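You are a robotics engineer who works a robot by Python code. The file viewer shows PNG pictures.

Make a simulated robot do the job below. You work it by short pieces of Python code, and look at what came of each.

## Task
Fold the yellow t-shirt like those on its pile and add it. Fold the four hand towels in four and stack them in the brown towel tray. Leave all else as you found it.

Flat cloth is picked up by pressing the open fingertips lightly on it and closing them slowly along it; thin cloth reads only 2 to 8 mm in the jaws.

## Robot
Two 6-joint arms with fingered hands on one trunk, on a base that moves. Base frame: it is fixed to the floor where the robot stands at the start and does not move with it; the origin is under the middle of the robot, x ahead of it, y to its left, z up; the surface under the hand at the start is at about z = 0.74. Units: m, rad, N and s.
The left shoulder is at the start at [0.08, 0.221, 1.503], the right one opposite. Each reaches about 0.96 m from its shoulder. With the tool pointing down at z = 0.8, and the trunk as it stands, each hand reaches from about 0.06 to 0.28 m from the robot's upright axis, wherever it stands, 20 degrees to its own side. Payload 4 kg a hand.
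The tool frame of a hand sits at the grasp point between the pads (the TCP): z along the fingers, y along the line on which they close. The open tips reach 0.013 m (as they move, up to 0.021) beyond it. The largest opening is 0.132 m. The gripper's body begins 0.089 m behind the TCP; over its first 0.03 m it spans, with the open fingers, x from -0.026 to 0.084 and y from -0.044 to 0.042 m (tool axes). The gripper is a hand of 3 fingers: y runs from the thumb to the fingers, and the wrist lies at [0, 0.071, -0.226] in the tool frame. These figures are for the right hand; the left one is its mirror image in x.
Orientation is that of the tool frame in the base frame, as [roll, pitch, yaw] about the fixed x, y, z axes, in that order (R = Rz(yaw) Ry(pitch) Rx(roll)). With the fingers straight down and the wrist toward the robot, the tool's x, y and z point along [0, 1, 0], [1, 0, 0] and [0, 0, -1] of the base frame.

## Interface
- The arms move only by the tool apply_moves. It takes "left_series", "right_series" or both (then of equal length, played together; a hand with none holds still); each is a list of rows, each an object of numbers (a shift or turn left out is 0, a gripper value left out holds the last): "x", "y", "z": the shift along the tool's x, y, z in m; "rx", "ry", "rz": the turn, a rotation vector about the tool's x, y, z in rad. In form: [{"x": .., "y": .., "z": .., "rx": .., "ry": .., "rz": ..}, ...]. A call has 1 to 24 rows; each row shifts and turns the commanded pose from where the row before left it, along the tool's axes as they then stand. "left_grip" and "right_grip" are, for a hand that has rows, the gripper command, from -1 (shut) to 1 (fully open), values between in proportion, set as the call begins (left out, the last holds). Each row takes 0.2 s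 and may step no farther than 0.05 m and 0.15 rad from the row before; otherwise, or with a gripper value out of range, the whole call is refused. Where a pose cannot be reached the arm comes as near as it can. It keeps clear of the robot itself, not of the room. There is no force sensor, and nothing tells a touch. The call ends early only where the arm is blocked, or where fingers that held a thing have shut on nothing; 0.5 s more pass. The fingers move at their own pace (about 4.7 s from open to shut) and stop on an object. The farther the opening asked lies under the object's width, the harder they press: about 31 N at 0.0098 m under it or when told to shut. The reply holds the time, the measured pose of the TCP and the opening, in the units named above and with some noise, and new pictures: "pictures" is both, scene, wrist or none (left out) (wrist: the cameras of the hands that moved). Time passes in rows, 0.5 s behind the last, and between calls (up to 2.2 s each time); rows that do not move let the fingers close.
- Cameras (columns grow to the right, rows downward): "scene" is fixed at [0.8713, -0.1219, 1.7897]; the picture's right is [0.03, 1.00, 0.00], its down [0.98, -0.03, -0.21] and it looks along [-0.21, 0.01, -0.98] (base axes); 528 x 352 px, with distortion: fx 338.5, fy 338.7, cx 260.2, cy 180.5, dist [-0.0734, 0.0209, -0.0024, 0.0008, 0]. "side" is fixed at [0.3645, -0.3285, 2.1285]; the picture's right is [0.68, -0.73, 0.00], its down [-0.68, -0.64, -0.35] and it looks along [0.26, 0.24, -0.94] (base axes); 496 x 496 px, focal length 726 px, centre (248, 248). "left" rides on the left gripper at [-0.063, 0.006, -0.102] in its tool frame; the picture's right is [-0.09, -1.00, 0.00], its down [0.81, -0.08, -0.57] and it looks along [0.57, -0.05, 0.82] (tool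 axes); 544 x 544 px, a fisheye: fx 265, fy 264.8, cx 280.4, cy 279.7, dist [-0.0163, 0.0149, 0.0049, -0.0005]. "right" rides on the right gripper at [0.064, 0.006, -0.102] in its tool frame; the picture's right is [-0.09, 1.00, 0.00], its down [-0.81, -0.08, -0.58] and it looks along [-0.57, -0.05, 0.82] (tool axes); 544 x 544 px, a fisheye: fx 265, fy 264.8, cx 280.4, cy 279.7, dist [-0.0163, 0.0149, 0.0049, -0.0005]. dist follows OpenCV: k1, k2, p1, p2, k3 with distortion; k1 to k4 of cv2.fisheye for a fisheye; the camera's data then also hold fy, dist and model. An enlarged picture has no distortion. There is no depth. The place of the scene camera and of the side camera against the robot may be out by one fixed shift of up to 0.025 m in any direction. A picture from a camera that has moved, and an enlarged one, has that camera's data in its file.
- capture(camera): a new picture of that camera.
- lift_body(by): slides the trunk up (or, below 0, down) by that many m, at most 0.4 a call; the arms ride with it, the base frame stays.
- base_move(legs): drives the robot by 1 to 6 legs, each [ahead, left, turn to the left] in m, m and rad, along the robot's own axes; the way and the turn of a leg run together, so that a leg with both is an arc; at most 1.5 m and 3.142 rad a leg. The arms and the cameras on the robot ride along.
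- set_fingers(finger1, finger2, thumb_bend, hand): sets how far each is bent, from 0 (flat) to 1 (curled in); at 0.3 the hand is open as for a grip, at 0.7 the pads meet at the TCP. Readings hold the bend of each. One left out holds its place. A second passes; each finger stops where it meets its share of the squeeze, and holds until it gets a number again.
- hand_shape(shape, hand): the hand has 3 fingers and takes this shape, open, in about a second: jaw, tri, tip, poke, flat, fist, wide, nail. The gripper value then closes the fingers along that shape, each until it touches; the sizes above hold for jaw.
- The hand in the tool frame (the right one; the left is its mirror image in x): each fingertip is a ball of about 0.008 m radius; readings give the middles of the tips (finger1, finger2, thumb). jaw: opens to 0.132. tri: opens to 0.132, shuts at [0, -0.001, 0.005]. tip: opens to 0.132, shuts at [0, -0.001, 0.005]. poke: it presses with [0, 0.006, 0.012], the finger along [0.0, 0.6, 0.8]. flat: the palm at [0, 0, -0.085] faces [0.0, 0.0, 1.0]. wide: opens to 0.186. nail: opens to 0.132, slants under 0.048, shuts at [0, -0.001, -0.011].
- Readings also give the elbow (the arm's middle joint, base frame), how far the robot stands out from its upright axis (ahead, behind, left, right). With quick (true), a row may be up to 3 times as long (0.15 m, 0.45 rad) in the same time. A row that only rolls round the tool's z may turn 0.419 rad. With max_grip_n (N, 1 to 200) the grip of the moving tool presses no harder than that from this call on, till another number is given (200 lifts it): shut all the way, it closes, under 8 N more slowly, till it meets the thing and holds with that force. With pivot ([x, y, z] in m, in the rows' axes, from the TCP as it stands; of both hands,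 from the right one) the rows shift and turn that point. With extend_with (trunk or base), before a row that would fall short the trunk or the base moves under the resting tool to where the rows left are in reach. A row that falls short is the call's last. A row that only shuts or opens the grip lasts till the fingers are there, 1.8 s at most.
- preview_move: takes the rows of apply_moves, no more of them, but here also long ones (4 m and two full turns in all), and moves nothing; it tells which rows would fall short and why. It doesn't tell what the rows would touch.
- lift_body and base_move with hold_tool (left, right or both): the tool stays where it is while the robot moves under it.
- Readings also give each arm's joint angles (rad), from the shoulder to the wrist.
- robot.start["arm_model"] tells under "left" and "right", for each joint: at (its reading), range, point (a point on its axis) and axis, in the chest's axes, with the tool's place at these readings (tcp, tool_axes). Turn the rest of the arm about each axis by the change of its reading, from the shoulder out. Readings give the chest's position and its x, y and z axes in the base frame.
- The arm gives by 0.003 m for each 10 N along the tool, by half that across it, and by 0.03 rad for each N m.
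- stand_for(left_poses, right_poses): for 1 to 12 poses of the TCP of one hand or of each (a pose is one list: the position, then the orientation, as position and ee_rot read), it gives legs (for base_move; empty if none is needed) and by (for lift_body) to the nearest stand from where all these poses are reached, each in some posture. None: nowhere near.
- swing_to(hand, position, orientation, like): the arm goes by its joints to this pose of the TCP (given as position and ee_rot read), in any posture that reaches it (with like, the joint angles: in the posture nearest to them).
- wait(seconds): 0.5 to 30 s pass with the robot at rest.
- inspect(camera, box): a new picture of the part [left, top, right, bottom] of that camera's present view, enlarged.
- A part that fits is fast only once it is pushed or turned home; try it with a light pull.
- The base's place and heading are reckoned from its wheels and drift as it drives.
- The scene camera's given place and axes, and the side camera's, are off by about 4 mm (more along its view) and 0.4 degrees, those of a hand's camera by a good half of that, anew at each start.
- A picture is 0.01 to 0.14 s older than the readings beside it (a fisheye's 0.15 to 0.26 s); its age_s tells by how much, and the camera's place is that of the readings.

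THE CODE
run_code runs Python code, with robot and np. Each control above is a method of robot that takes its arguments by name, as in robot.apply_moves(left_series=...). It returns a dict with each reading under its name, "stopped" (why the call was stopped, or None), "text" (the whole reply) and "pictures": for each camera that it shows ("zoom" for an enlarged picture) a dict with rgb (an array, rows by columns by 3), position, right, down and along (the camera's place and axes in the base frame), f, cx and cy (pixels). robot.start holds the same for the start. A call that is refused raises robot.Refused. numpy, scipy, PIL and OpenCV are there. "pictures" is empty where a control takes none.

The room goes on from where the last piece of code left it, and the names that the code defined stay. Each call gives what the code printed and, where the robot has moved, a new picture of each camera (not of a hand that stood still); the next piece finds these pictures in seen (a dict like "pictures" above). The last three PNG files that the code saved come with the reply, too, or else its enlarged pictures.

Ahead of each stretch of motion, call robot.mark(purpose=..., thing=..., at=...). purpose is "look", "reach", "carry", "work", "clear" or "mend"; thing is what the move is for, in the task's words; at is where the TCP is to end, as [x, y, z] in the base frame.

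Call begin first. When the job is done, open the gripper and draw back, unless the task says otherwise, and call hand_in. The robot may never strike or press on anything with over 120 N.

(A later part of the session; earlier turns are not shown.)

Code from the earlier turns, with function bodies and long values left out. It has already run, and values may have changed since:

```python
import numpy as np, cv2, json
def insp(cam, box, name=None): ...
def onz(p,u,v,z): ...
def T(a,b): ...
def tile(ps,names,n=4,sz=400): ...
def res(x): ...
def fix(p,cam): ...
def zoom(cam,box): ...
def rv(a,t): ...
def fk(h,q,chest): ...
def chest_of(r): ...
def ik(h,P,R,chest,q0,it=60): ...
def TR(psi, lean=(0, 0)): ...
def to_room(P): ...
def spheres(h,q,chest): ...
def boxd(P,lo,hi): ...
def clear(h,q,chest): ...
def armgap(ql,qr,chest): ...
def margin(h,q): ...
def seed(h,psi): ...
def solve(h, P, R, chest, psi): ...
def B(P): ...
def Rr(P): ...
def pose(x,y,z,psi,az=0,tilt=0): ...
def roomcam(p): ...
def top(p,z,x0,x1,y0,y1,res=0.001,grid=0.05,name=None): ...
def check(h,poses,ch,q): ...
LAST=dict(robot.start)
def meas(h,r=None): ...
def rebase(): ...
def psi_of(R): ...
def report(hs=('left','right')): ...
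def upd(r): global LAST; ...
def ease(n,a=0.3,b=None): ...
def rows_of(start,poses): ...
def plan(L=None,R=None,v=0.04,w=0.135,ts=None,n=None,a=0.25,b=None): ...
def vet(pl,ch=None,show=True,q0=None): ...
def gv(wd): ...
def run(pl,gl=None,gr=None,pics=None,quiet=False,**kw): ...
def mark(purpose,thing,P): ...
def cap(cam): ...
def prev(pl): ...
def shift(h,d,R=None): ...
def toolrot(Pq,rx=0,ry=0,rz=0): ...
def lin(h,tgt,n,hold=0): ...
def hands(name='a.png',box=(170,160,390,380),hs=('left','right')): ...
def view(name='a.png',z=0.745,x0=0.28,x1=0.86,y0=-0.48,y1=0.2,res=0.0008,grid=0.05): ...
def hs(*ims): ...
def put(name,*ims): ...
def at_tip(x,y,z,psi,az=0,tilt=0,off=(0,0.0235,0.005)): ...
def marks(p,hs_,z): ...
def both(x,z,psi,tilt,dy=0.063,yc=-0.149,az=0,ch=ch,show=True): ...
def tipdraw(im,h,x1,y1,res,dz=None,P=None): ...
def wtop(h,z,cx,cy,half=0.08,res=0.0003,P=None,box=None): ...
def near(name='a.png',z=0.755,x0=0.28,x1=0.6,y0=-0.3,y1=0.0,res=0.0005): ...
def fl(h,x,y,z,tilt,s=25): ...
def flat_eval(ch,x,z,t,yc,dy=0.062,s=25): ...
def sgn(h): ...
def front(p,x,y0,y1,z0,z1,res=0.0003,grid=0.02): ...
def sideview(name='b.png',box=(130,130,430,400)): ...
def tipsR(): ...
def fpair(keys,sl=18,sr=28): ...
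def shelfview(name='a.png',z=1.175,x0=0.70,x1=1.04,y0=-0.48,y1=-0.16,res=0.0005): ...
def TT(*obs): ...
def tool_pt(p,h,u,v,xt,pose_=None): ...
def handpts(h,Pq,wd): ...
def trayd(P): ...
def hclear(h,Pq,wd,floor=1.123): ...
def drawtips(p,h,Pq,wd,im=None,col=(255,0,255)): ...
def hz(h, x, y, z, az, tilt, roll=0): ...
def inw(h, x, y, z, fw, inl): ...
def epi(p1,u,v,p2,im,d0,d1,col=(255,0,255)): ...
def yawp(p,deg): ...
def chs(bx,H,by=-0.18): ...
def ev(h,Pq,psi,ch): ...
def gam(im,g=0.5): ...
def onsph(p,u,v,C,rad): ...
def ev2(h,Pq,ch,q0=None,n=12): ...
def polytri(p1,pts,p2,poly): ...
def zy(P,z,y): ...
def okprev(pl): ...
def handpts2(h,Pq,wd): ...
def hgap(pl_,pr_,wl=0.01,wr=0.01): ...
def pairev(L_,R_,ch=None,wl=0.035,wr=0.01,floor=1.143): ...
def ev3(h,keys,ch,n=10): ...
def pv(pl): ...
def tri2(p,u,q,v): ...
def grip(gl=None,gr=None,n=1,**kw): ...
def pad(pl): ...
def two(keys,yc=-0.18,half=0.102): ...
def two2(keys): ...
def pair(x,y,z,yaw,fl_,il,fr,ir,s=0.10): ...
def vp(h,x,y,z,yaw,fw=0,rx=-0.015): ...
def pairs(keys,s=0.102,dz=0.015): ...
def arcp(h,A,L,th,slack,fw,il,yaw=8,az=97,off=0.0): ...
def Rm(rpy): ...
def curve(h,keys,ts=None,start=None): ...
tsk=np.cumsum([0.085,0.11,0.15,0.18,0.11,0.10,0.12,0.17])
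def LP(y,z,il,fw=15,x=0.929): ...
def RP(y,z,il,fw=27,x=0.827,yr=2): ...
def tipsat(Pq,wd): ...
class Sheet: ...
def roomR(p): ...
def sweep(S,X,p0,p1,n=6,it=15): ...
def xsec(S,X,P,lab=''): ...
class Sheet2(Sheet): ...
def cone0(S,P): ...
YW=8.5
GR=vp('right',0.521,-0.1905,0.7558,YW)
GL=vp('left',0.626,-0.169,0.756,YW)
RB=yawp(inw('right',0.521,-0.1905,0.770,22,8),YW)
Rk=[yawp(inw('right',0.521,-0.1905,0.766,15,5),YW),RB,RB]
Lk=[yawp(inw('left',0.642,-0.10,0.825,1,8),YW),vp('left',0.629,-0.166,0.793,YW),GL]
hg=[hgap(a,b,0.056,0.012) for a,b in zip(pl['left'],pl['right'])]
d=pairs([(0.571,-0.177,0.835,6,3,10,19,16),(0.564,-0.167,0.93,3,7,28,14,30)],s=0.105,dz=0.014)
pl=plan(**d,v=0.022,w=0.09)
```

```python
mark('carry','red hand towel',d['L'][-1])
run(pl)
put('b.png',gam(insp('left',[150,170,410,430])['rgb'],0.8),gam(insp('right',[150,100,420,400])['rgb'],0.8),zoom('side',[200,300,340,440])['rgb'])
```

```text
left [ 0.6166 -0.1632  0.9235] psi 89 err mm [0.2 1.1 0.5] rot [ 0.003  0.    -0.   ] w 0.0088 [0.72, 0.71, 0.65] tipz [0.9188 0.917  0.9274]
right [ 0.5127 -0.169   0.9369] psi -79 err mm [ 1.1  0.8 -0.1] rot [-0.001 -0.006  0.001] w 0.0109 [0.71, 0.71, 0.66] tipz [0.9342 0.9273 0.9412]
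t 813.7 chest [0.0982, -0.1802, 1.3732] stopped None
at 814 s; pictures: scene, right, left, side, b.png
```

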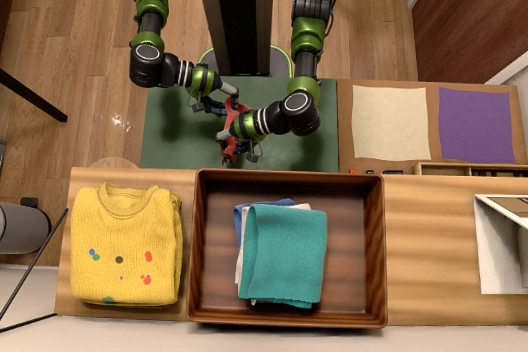

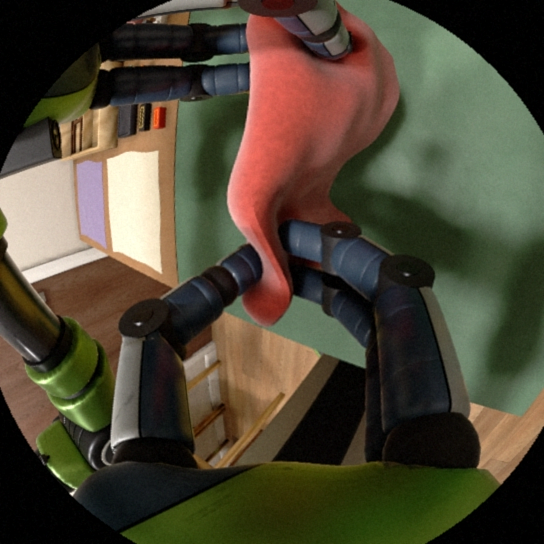

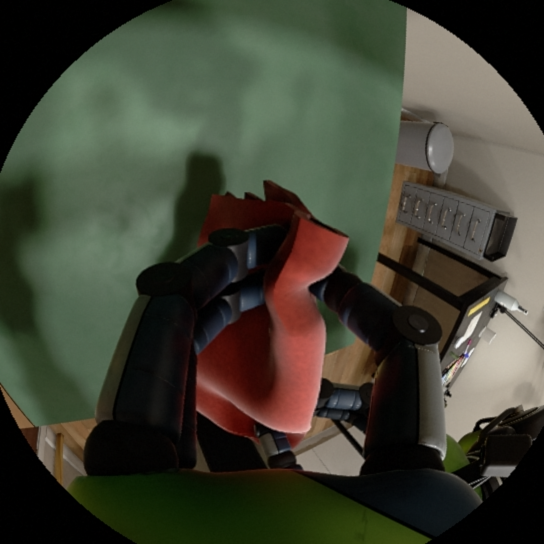

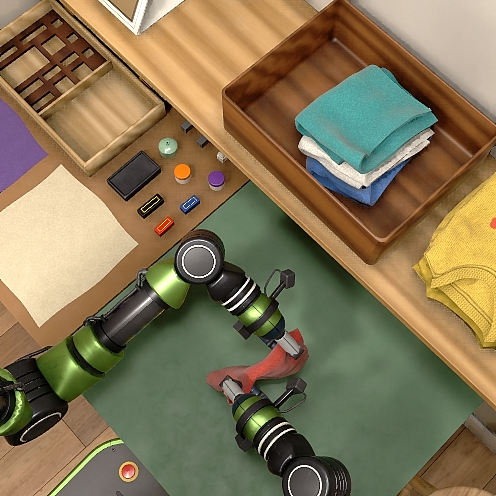

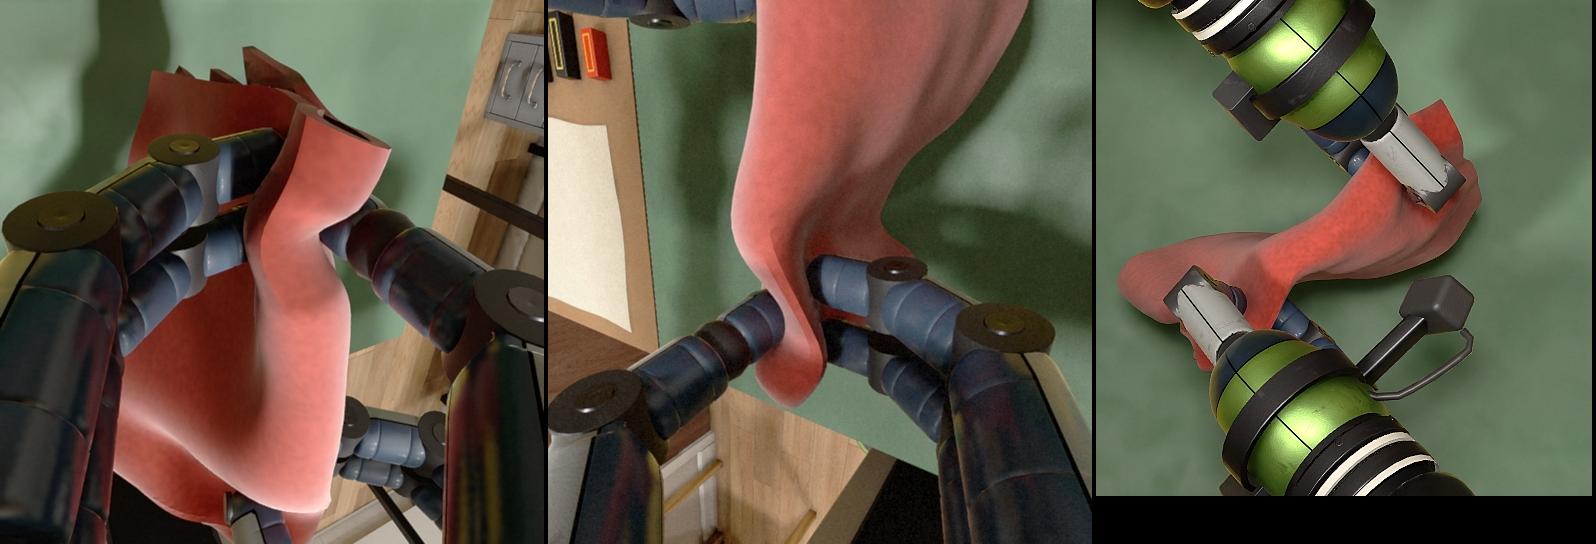

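```python
print(tsk)
ks=[(0.562,-0.15,1.08,4,10,44,11,44),(0.578,-0.135,1.26,5,11,52,10,50),(0.63,-0.128,1.36,5,12,52,12,48),(0.72,-0.125,1.375,5,14,50,16,38),(0.825,-0.125,1.37,5,17,46,23,16),(0.877,-0.128,1.345,4,17,42,28,-15)]
d=pairs(ks,s=0.105,dz=0.016)
pl=plan(**d,v=0.03,w=0.1,ts=np.cumsum([1.5,1.8,1.15,0.95,1.2,1.3]));vet(pl);print(pv(pl))
print([hgap(a,b,0.012,0.012) for a,b in zip(pl['left'],pl['right'])])
print([tuple(Rr(a[0])[[0,2]].round(3)) for a in pl['left']][8:])
```

```text
[0.085 0.195 0.345 0.525 0.635 0.735 0.855 1.025]
left N 42 maxerr 0.000@38 margin 0.42@12 clear 0.023 wall @41 q [-0.02  1.45  0.49  1.42 -1.55  1.64]
right N 42 maxerr 0.000@3 margin 0.02@37 clear 0.132 trayF @41 q [-0.38  1.24  1.37  0.27 -1.99  2.01]
armgap 0.047@41
ok
[0.054, 0.054, 0.055, 0.055, 0.055, 0.055, 0.056, 0.057, 0.058, 0.06, 0.063, 0.065, 0.066, 0.068, 0.069, 0.069, 0.069, 0.069, 0.069, 0.069, 0.069, 0.069, 0.069, 0.069, 0.07, 0.069, 0.069, 0.068, 0.067, 0.066, 0.063, 0.06, 0.056, 0.053, 0.051, 0.049, 0.047, 0.047, 0.046, 0.044, 0.043, 0.043]
[(np.float64(0.615), np.float64(1.019)), (np.float64(0.615), np.float64(1.042)), (np.float64(0.614), np.float64(1.066)), (np.float64(0.615), np.float64(1.091)), (np.float64(0.615), np.float64(1.117)), (np.float64(0.617), np.float64(1.143)), (np.float64(0.619), np.float64(1.168)), (np.float64(0.622), np.float64(1.194)), (np.float64(0.625), np.float64(1.218)), (np.float64(0.629), np.float64(1.242)), (np.float64(0.633), np.float64(1.267)), (np.float64(0.642), np.float64(1.293)), (np.float64(0.653), np.float64(1.319)), (np.float64(0.667), np.float64(1.34)), (np.float64(0.682), np.float64(1.352)), (np.float64(0.702), np.float64(1.358)), (np.float64(0.727), np.float64(1.363)), (np.float64(0.753), np.float64(1.366)), (np.float64(0.777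), np.float64(1.367)), (np.float64(0.802), np.float64(1.367)), (np.float64(0.826), np.float64(1.366)), (np.float64(0.849), np.float64(1.364)), (np.float64(0.868), np.float64(1.363)), (np.float64(0.883), np.float64(1.361)), (np.float64(0.895), np.float64(1.358)), (np.float64(0.905), np.float64(1.355)), (np.float64(0.912), np.float64(1.351)), (np.float64(0.918), np.float64(1.348)), (np.float64(0.923), np.float64(1.345)), (np.float64(0.926), np.float64(1.342)), (np.float64(0.927), np.float64(1.34)), (np.float64(0.929), np.float64(1.338)), (np.float64(0.929), np.float64(1.337)), (np.float64(0.929), np.float64(1.337))]
at 814 s; pictures: scene, side
```

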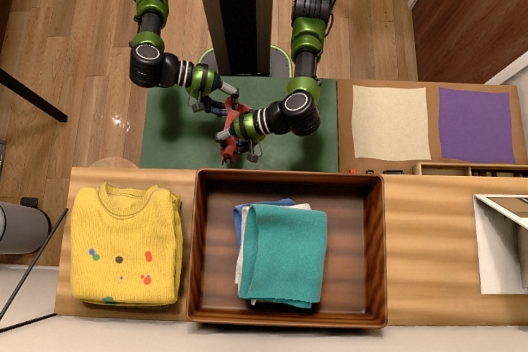

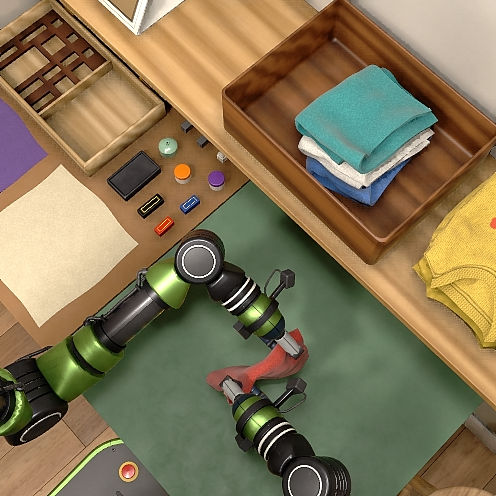

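```python
ks=[(0.562,-0.15,1.08,4,10,44,11,44),(0.578,-0.135,1.26,5,11,52,10,50),(0.63,-0.128,1.36,5,12,52,12,48),(0.72,-0.125,1.375,5,14,50,17,38),(0.825,-0.125,1.37,5,17,46,28,16),(0.877,-0.128,1.345,4,17,42,32,-15)]
d=pairs(ks,s=0.105,dz=0.016)
pl=plan(**d,v=0.03,w=0.1,ts=np.cumsum([1.5,1.8,1.15,0.95,1.2,1.3]));vet(pl)
if okprev(pl):
    mark('carry','red hand towel',d['L'][-1])
    run(pl)
    zc=zoom('scene',[180,170,380,340]);zs=zoom('side',[290,50,496,250])
    put('a.png',zc['rgb'],zs['rgb'])
    put('b.png',gam(insp('left',[130,130,410,410])['rgb'],0.8),gam(insp('right',[130,100,420,400])['rgb'],0.8))
```

```text
left N 42 maxerr 0.000@38 margin 0.42@12 clear 0.023 wall @41 q [-0.02  1.45  0.49  1.42 -1.55  1.64]
right N 42 maxerr 0.000@3 margin 0.04@36 clear 0.129 trayF @37 q [-0.39  1.2   1.44  0.24 -1.96  1.99]
armgap 0.053@41
left [ 0.9292 -0.1241  1.3378] psi 79 err mm [-0.2  0.2  0.8] rot [-0.002 -0.001 -0.004] w 0.0085 [0.72, 0.72, 0.65] tipz [1.3365 1.329  1.3464]
right [ 0.8239 -0.131   1.354 ] psi -94 err mm [-0.8  0.7  1. ] rot [ 0.003 -0.    -0.001] w 0.0098 [0.69, 0.7, 0.66] tipz [1.3584 1.347  1.3499]
t 824.6 chest [0.1018, -0.1792, 1.3732] stopped None
at 825 s; pictures: scene, right, left, side, a.png, b.png
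```

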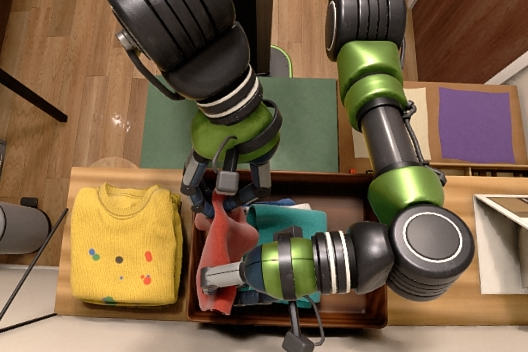

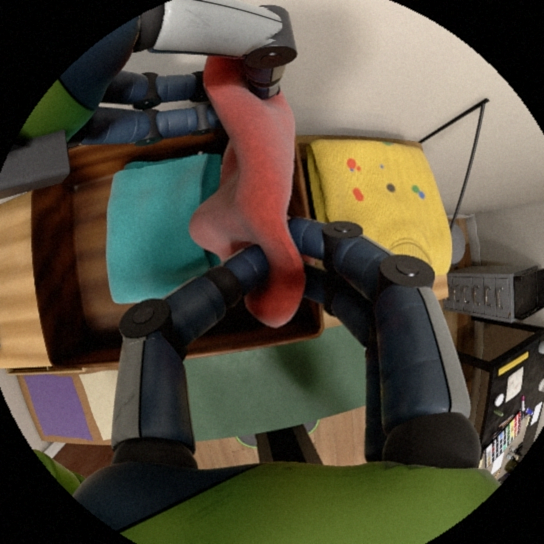

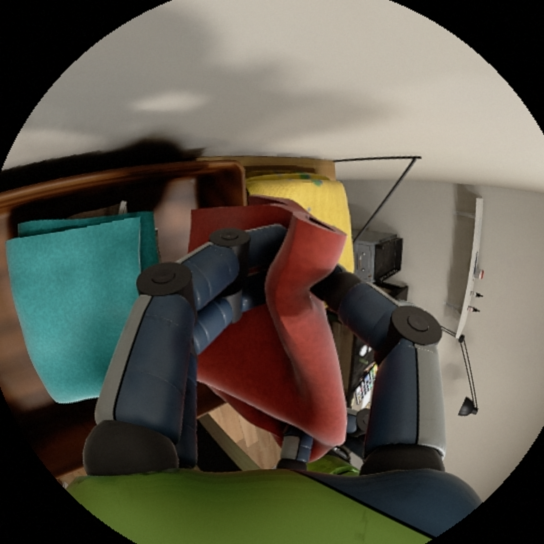

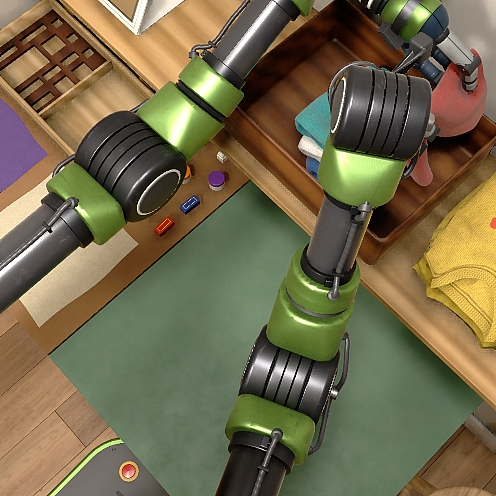

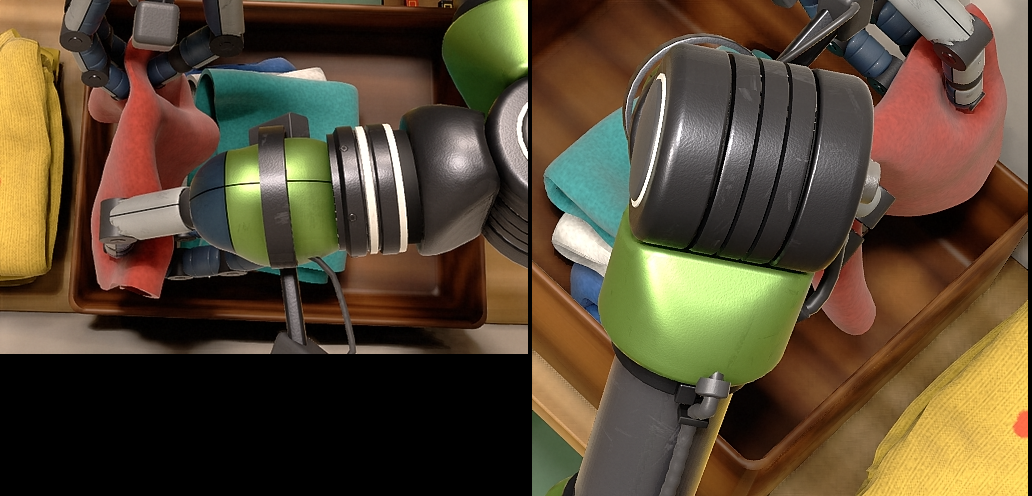

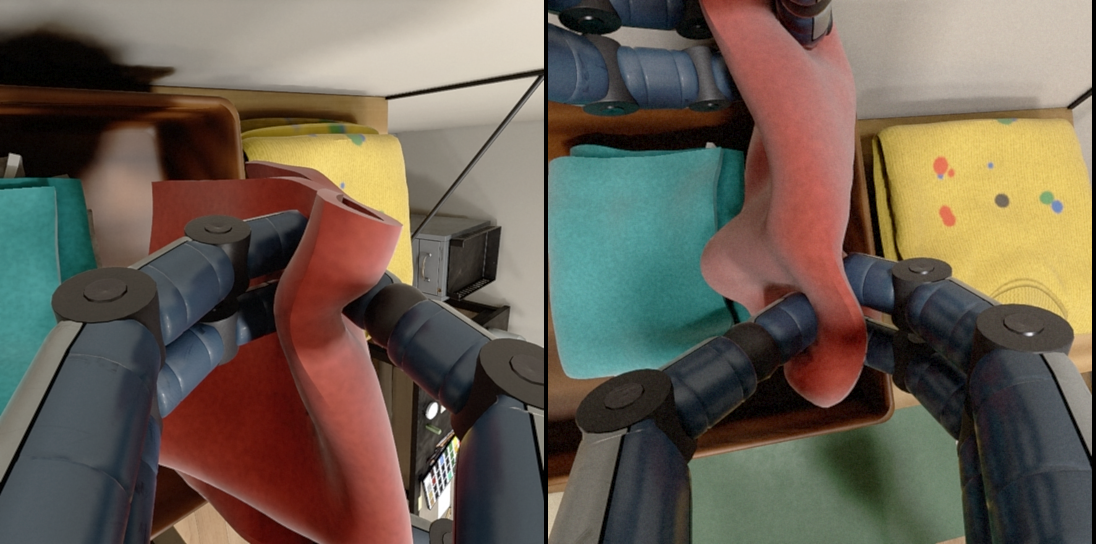

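```python
zr=insp('right',[160,150,330,320]);zl=insp('left',[160,150,330,320]);zc=zoom('scene',[195,185,285,275]);zc2=zoom('scene',[190,250,270,330]);zs=zoom('side',[390,100,496,200])
put('a.png',gam(zr['rgb'],0.8),gam(zl['rgb'],0.8));put('b.png',zc['rgb'],zc2['rgb'],zs['rgb'])
```

```text
at 825 s; pictures: a.png, b.png
```

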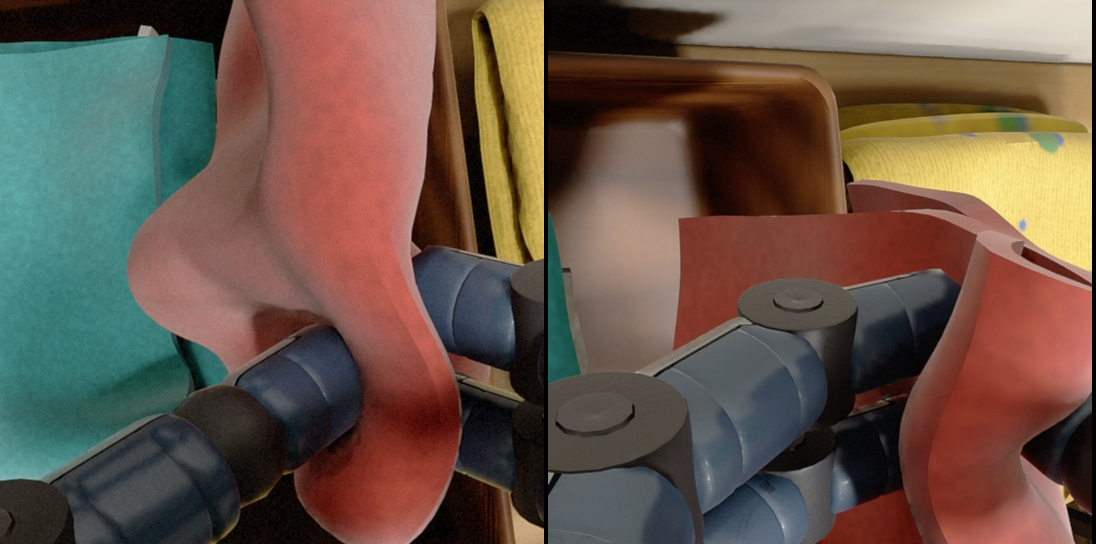

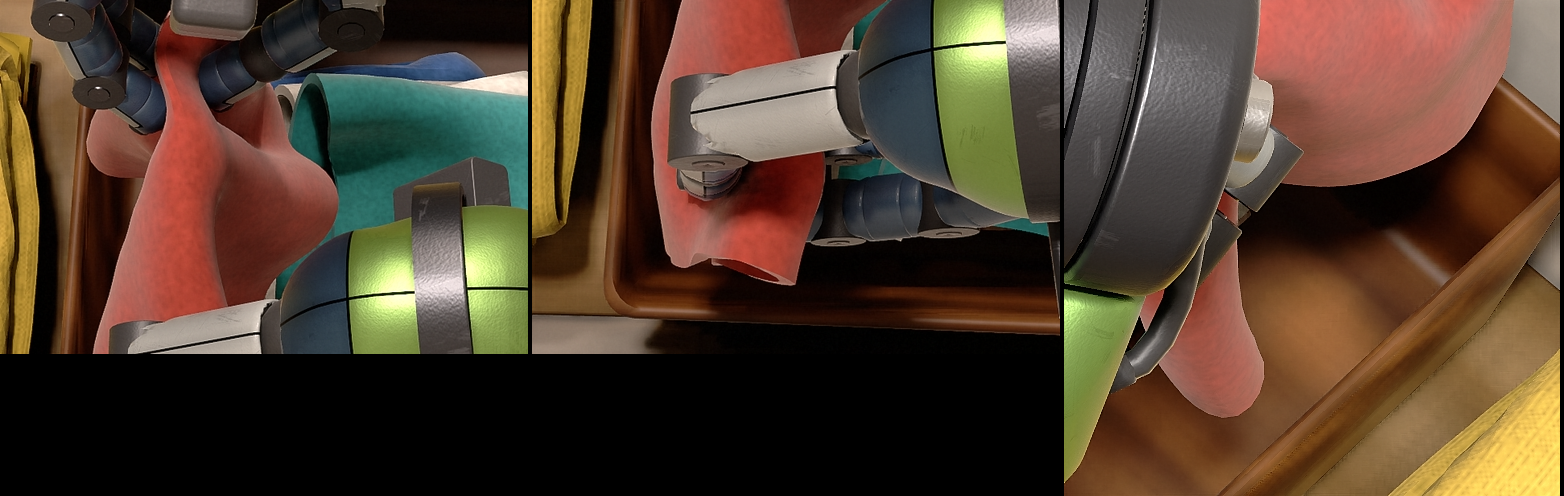

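```python
print('bulge',tri2(zr,(128,268),zc,(337,200)))
print('near trailing corner',tri2(zc,(92,155),zs,(185,408)))
print('near lead',tri2(zr,(222,362),zc,(288,128)))
PL_=meas('left')[0];PR_=meas('right')[0]
print('far lead corner',[onsph(zl,131,219,PL_,r_) for r_ in(0.095,0.10,0.105)])
print('far trail corner',[onsph(zl,301,184,PL_,r_) for r_ in(0.095,0.10,0.105)])
print('teal lip',[Rr(onz(zr,*uv,z)).round(3) for uv,z in[((168,38),1.202),((158,160),1.198),((190,390),1.195)]])
```

```text
bulge (array([ 0.8616, -0.0832,  1.2877]), np.float64(0.0015464888858385689))
near trailing corner (array([ 0.8443, -0.181 ,  1.2459]), np.float64(0.002126439211906099))
near lead (array([ 0.836 , -0.1017,  1.2895]), np.float64(0.0017075490801580068))
far lead corner [[array([ 0.9591, -0.0832,  1.343 ]), array([ 0.9551, -0.1138,  1.2692])], [array([ 0.9596, -0.0791,  1.3529]), array([ 0.9546, -0.1179,  1.2593])], [array([ 0.9601, -0.0755,  1.3614]), array([ 0.9541, -0.1214,  1.2507])]]
far trail corner [[array([ 0.962 , -0.0895,  1.3673]), array([ 0.9589, -0.1712,  1.2503])], [array([ 0.9621, -0.0858,  1.3727]), array([ 0.9587, -0.175 ,  1.245 ])], [array([ 0.9623, -0.0822,  1.3778]), array([ 0.9586, -0.1786,  1.2398])]]
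teal lip [array([ 0.957, -0.096,  1.202]), array([ 0.917, -0.085,  1.198]), array([ 0.833, -0.083,  1.195])]
at 825 s; pictures: none, as the robot has not moved
```

```python
for il,fw in[(-32,32),(-38,30),(-42,30)]:
    L_=LP(-0.135,1.29,42,x=0.931);R_=RP(-0.145,1.322,il,fw=fw,x=0.828)
    pl=plan(L=[L_],R=[R_],v=0.015,w=0.07);vet(pl);print(pv(pl),hgap(L_,R_,0.01,0.01),hclear('left',L_,0.01,1.2),hclear('right',R_,0.01,1.2),np.linalg.norm(L_[0]-R_[0]))
```

```text
left N 7 maxerr 0.000@2 margin 0.46@0 clear 0.021 wall @6 q [-0.03  1.32  0.62  1.4  -1.51  1.69]
right N 7 maxerr 0.000@0 margin 0.03@1 clear 0.123 trayF @6 q [-0.48  1.17  1.35 -0.14 -1.95  1.94]
armgap 0.034@6
ok 0.035 {'tray': 0.063, 'floor': 0.0669} {'tray': 0.0886, 'floor': 0.1046} 0.10831897340724764
left N 9 maxerr 0.000@2 margin 0.46@0 clear 0.021 wall @8 q [-0.03  1.32  0.62  1.4  -1.51  1.69]
right N 9 maxerr 0.000@0 margin 0.02@2 clear 0.121 trayF @8 q [-0.51  1.21  1.25 -0.24 -1.96  1.94]
armgap 0.022@8
ok 0.024 {'tray': 0.063, 'floor': 0.0669} {'tray': 0.0902, 'floor': 0.1037} 0.10831897340724764
left N 10 maxerr 0.000@0 margin 0.46@0 clear 0.021 wall @9 q [-0.03  1.32  0.62  1.4  -1.51  1.69]
right N 10 maxerr 0.000@0 margin 0.02@3 clear 0.118 trayF @9 q [-0.53  1.22  1.19 -0.31 -1.95  1.94]
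armgap 0.015@9
ok 0.019 {'tray': 0.063, 'floor': 0.0669} {'tray': 0.0895, 'floor': 0.1032} 0.10831897340724764
at 825 s; pictures: scene, side
```

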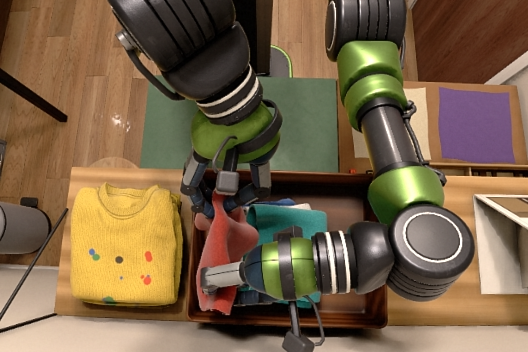

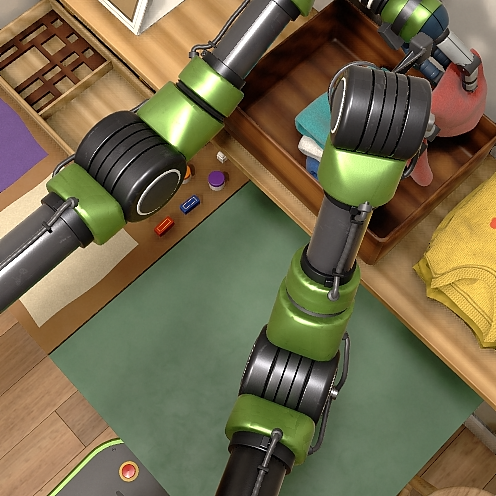

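```python
L_=LP(-0.132,1.29,42,x=0.929);R_=RP(-0.142,1.32,-36,fw=31,x=0.828)
pl=plan(L=[L_],R=[R_],v=0.015,w=0.07);vet(pl);print(np.linalg.norm(L_[0]-R_[0]))
if okprev(pl):
    mark('carry','red hand towel',L_)
    run(pl)
    zr=insp('right',[130,130,370,370]);zl=insp('left',[130,140,330,340]);zc=zoom('scene',[180,170,330,330]);zs=zoom('side',[350,70,496,220])
    put('a.png',gam(zr['rgb'],0.8),gam(zl['rgb'],0.8));put('b.png',zc['rgb'],zs['rgb'])
```

```text
left N 8 maxerr 0.000@2 margin 0.46@0 clear 0.023 wall @7 q [-0.03  1.31  0.65  1.4  -1.51  1.71]
right N 8 maxerr 0.000@0 margin 0.03@1 clear 0.120 trayF @7 q [-0.5   1.19  1.28 -0.21 -1.95  1.94]
armgap 0.024@7
0.1058347768930423
left [ 0.9296 -0.1311  1.2902] psi 83 err mm [-0.   0.9  0.2] rot [-0.002 -0.    -0.001] w 0.0085 [0.72, 0.72, 0.65] tipz [1.2884 1.2818 1.2989]
right [ 0.8282 -0.1418  1.3212] psi -109 err mm [-0.4  0.2  1.2] rot [ 0.002 -0.009 -0.001] w 0.0099 [0.69, 0.69, 0.66] tipz [1.3305 1.3167 1.3152]
t 827.7 chest [0.1018, -0.179, 1.3732] stopped None
at 828 s; pictures: scene, right, left, side, a.png, b.png
```

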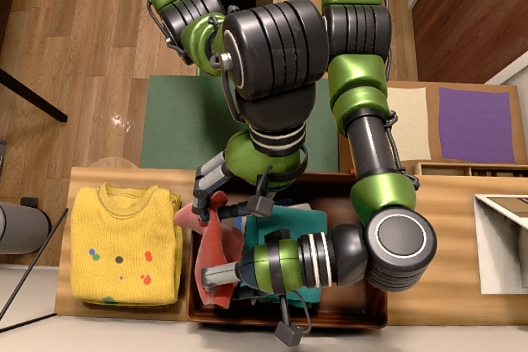

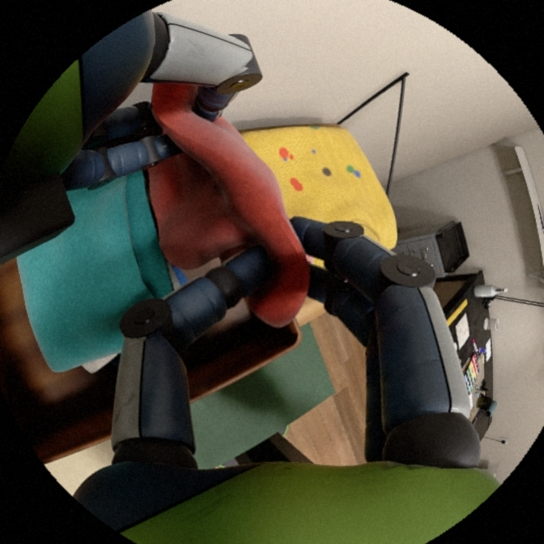

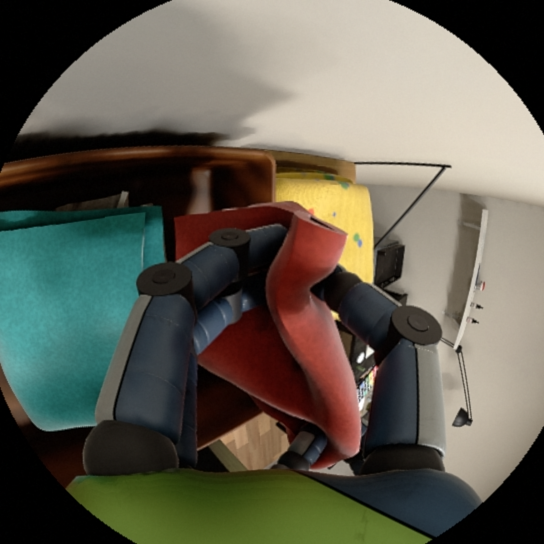

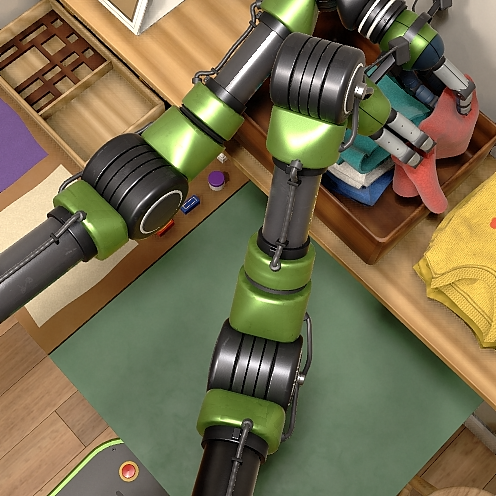

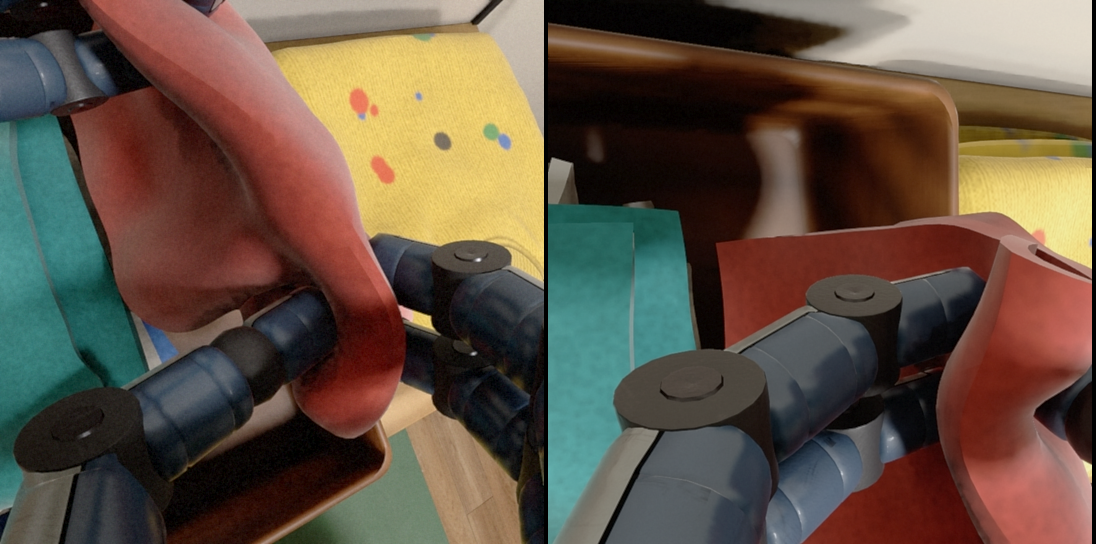

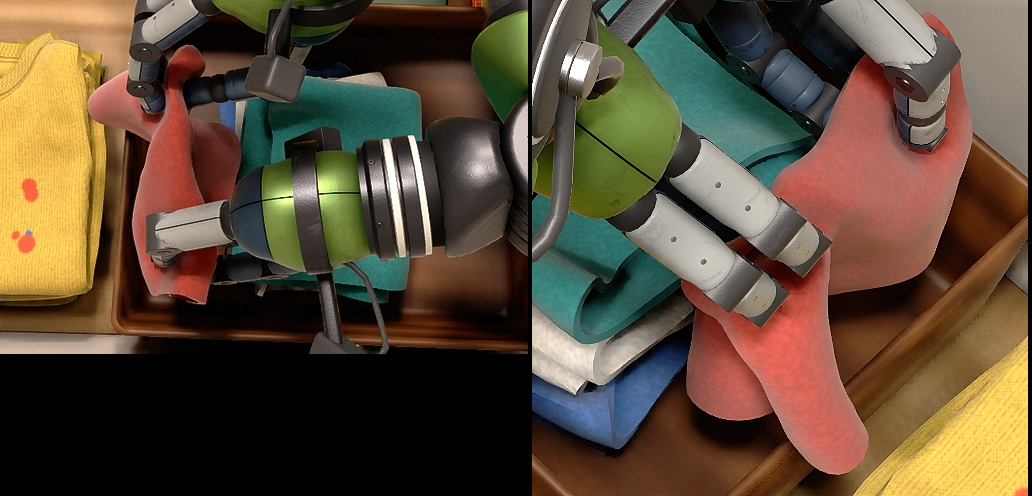

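```python
Lk=[LP(-0.128,1.272,42,x=0.930),LP(-0.10,1.266,42,x=0.930),LP(-0.062,1.262,43,x=0.931)]
Rk=[RP(-0.138,1.299,-37,fw=30,x=0.828),RP(-0.103,1.292,-37,fw=29,x=0.828),RP(-0.052,1.285,-34,fw=28,x=0.829)]
pl=plan(L=Lk,R=Rk,v=0.012,w=0.07,ts=np.array([0.7,1.7,3.]));vet(pl)
print([round(float(np.linalg.norm(a[0]-b[0])),3) for a,b in zip(pl['left'],pl['right'])],min(hgap(a,b,0.01,0.01) for a,b in zip(pl['left'],pl['right'])),hclear('left',Lk[-1],0.01,1.2),hclear('right',Rk[-1],0.01,1.22))
if okprev(pl):
    mark('carry','red hand towel',Lk[-1])
    run(pl)
    zr=insp('right',[130,130,370,370]);zl=insp('left',[130,140,330,340]);zc=zoom('scene',[190,170,340,330]);zs=zoom('side',[320,50,480,220])
    put('a.png',gam(zr['rgb'],0.8),gam(zl['rgb'],0.8));put('b.png',zc['rgb'],zs['rgb'])
```

```text
left N 15 maxerr 0.000@11 margin 0.41@14 clear 0.022 wall @3 q [ 0.07  1.29  0.6   1.45 -1.6   1.62]
right N 15 maxerr 0.000@6 margin 0.06@0 clear 0.089 trayF @14 q [-0.61  1.26  1.   -0.19 -1.79  2.08]
armgap 0.012@14
[0.106, 0.106, 0.106, 0.106, 0.106, 0.106, 0.106, 0.106, 0.106, 0.106, 0.106, 0.106, 0.106, 0.106, 0.106] 0.015 {'tray': 0.0463, 'floor': 0.0388} {'tray': 0.078, 'floor': 0.0469}
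left [ 0.9284 -0.0608  1.2624] psi 82 err mm [0.4 1.2 0.4] rot [ 0.002  0.004 -0.003] w 0.0085 [0.72, 0.72, 0.65] tipz [1.2606 1.254  1.2712]
right [ 0.8249 -0.0513  1.2863] psi -106 err mm [-0.   0.7  1.3] rot [-0.002 -0.009 -0.003] w 0.01 [0.69, 0.69, 0.66] tipz [1.2949 1.2821 1.2804]
t 831.6 chest [0.1018, -0.1784, 1.3732] stopped None
at 832 s; pictures: scene, right, left, side, a.png, b.png
```

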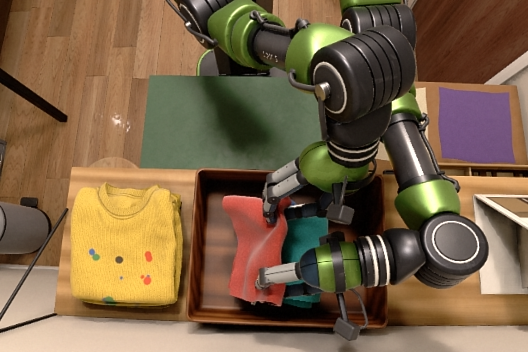

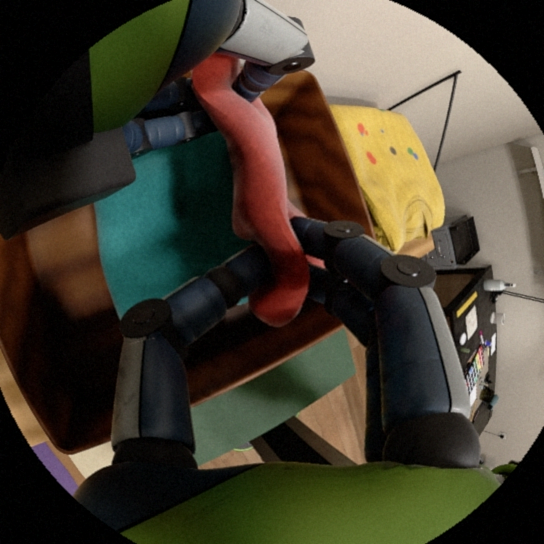

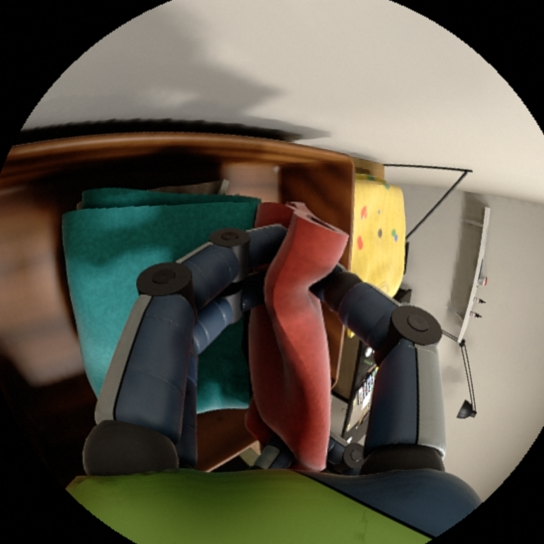

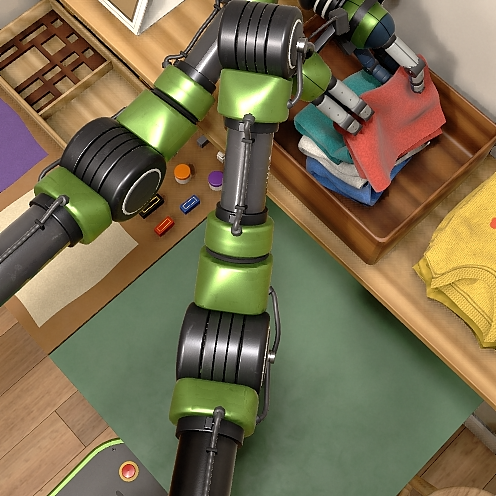

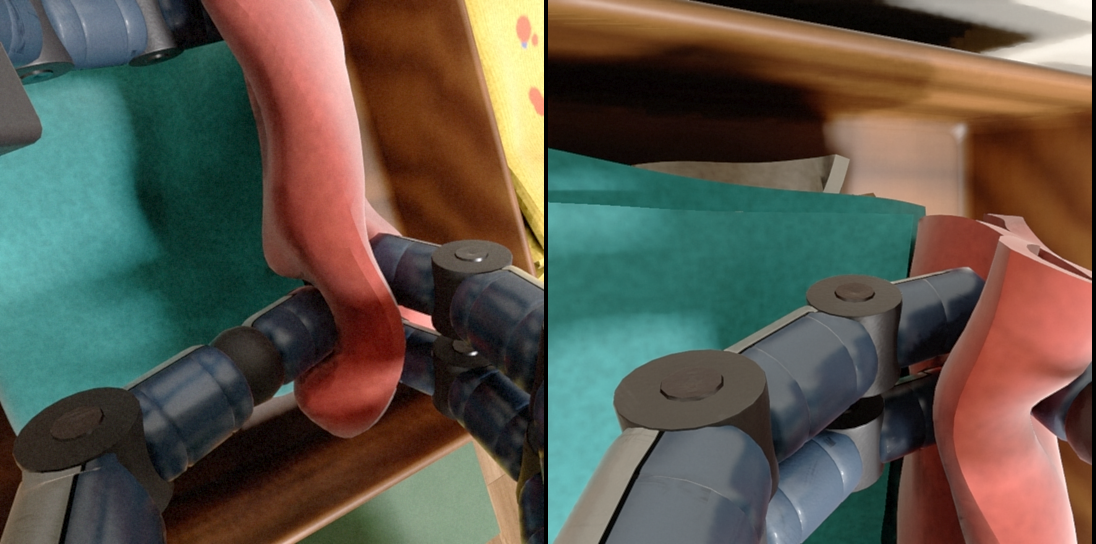

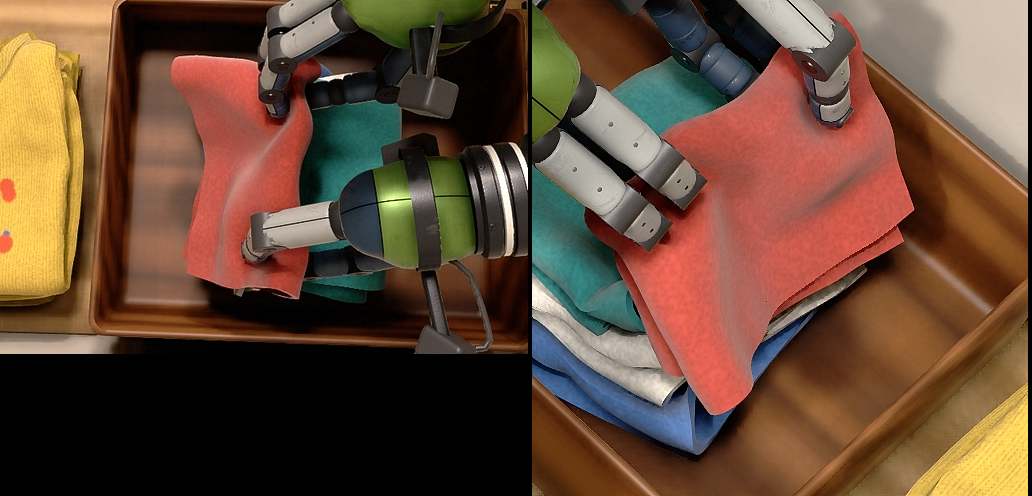

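```python
zs=zoom('side',[295,110,400,215]);zs2=zoom('side',[380,90,460,170]);zc=shelfview('b.png',z=1.21,x0=0.74,x1=1.02,y0=-0.2,y1=0.1)
put('a.png',cv2.resize(zs['rgb'],None,fx=1.5,fy=1.5,interpolation=cv2.INTER_CUBIC),zs2['rgb'])
```

```text
at 832 s; pictures: b.png, a.png
```

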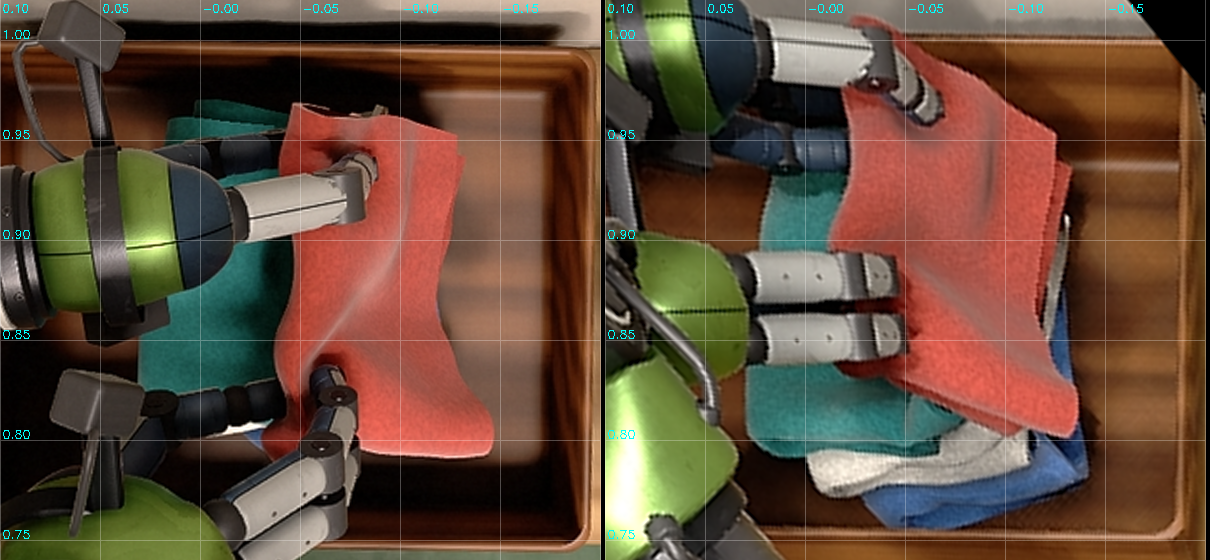

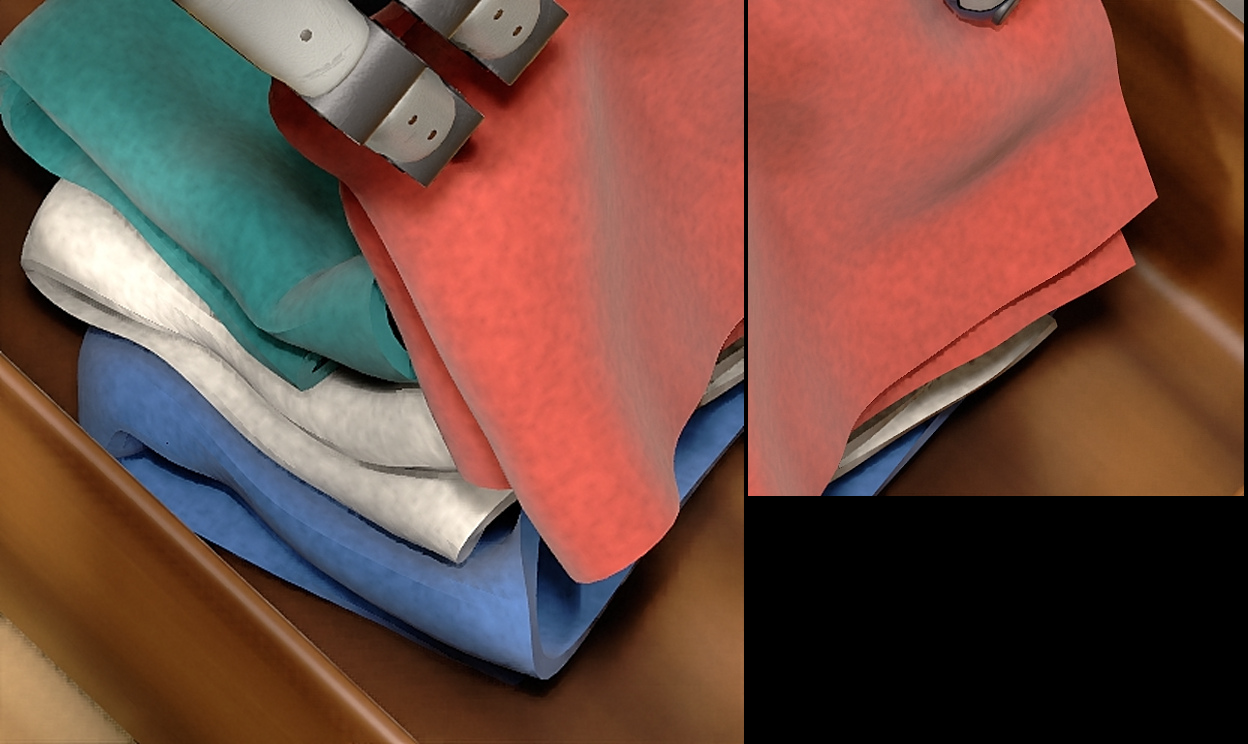

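```python
Lk=[LP(-0.036,1.245,43,x=0.932),LP(-0.017,1.226,43,x=0.932)]
Rk=[RP(-0.02,1.259,-29,fw=27,x=0.83),RP(0.0,1.235,-22,fw=27,x=0.83)]
pl=plan(L=Lk,R=Rk,v=0.011,w=0.06,ts=np.array([1,1.9]));vet(pl)
print([round(float(np.linalg.norm(a[0]-b[0])),3) for a,b in zip(pl['left'],pl['right'])],min(hgap(a,b,0.01,0.01) for a,b in zip(pl['left'],pl['right'])),hclear('left',Lk[-1],0.01,1.19),hclear('right',Rk[-1],0.01,1.195))
if okprev(pl):
    mark('carry','red hand towel',Lk[-1])
    run(pl)
    zs=zoom('side',[290,50,460,220]);zc=shelfview('b.png',z=1.21,x0=0.74,x1=1.02,y0=-0.2,y1=0.1)
    put('a.png',zs['rgb'],gam(insp('left',[100,130,400,400])['rgb'],0.8))
```

```text
left N 10 maxerr 0.000@7 margin 0.36@9 clear 0.024 wall @0 q [ 0.13  1.29  0.49  1.46 -1.64  1.51]
right N 10 maxerr 0.000@6 margin 0.21@0 clear 0.053 trayF @9 q [-0.61  1.19  1.03 -0.   -1.66  2.12]
armgap 0.010@4
[0.106, 0.106, 0.106, 0.106, 0.106, 0.105, 0.105, 0.105, 0.105, 0.105] 0.014 {'tray': 0.0393, 'floor': 0.0128} {'tray': 0.0499, 'floor': 0.0235}
left [ 0.9279 -0.016   1.2269] psi 82 err mm [1.3 1.  0.9] rot [ 0.002  0.004 -0.005] w 0.0085 [0.72, 0.72, 0.65] tipz [1.2251 1.2174 1.2357]
right [0.8238 0.0003 1.2362] psi -99 err mm [0.6 0.3 1.2] rot [-0.006 -0.003 -0.003] w 0.0098 [0.69, 0.7, 0.66] tipz [1.2403 1.2293 1.2319]
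t 834.1 chest [0.1017, -0.1782, 1.3732] stopped None
at 834 s; pictures: scene, right, left, side, b.png, a.png
```

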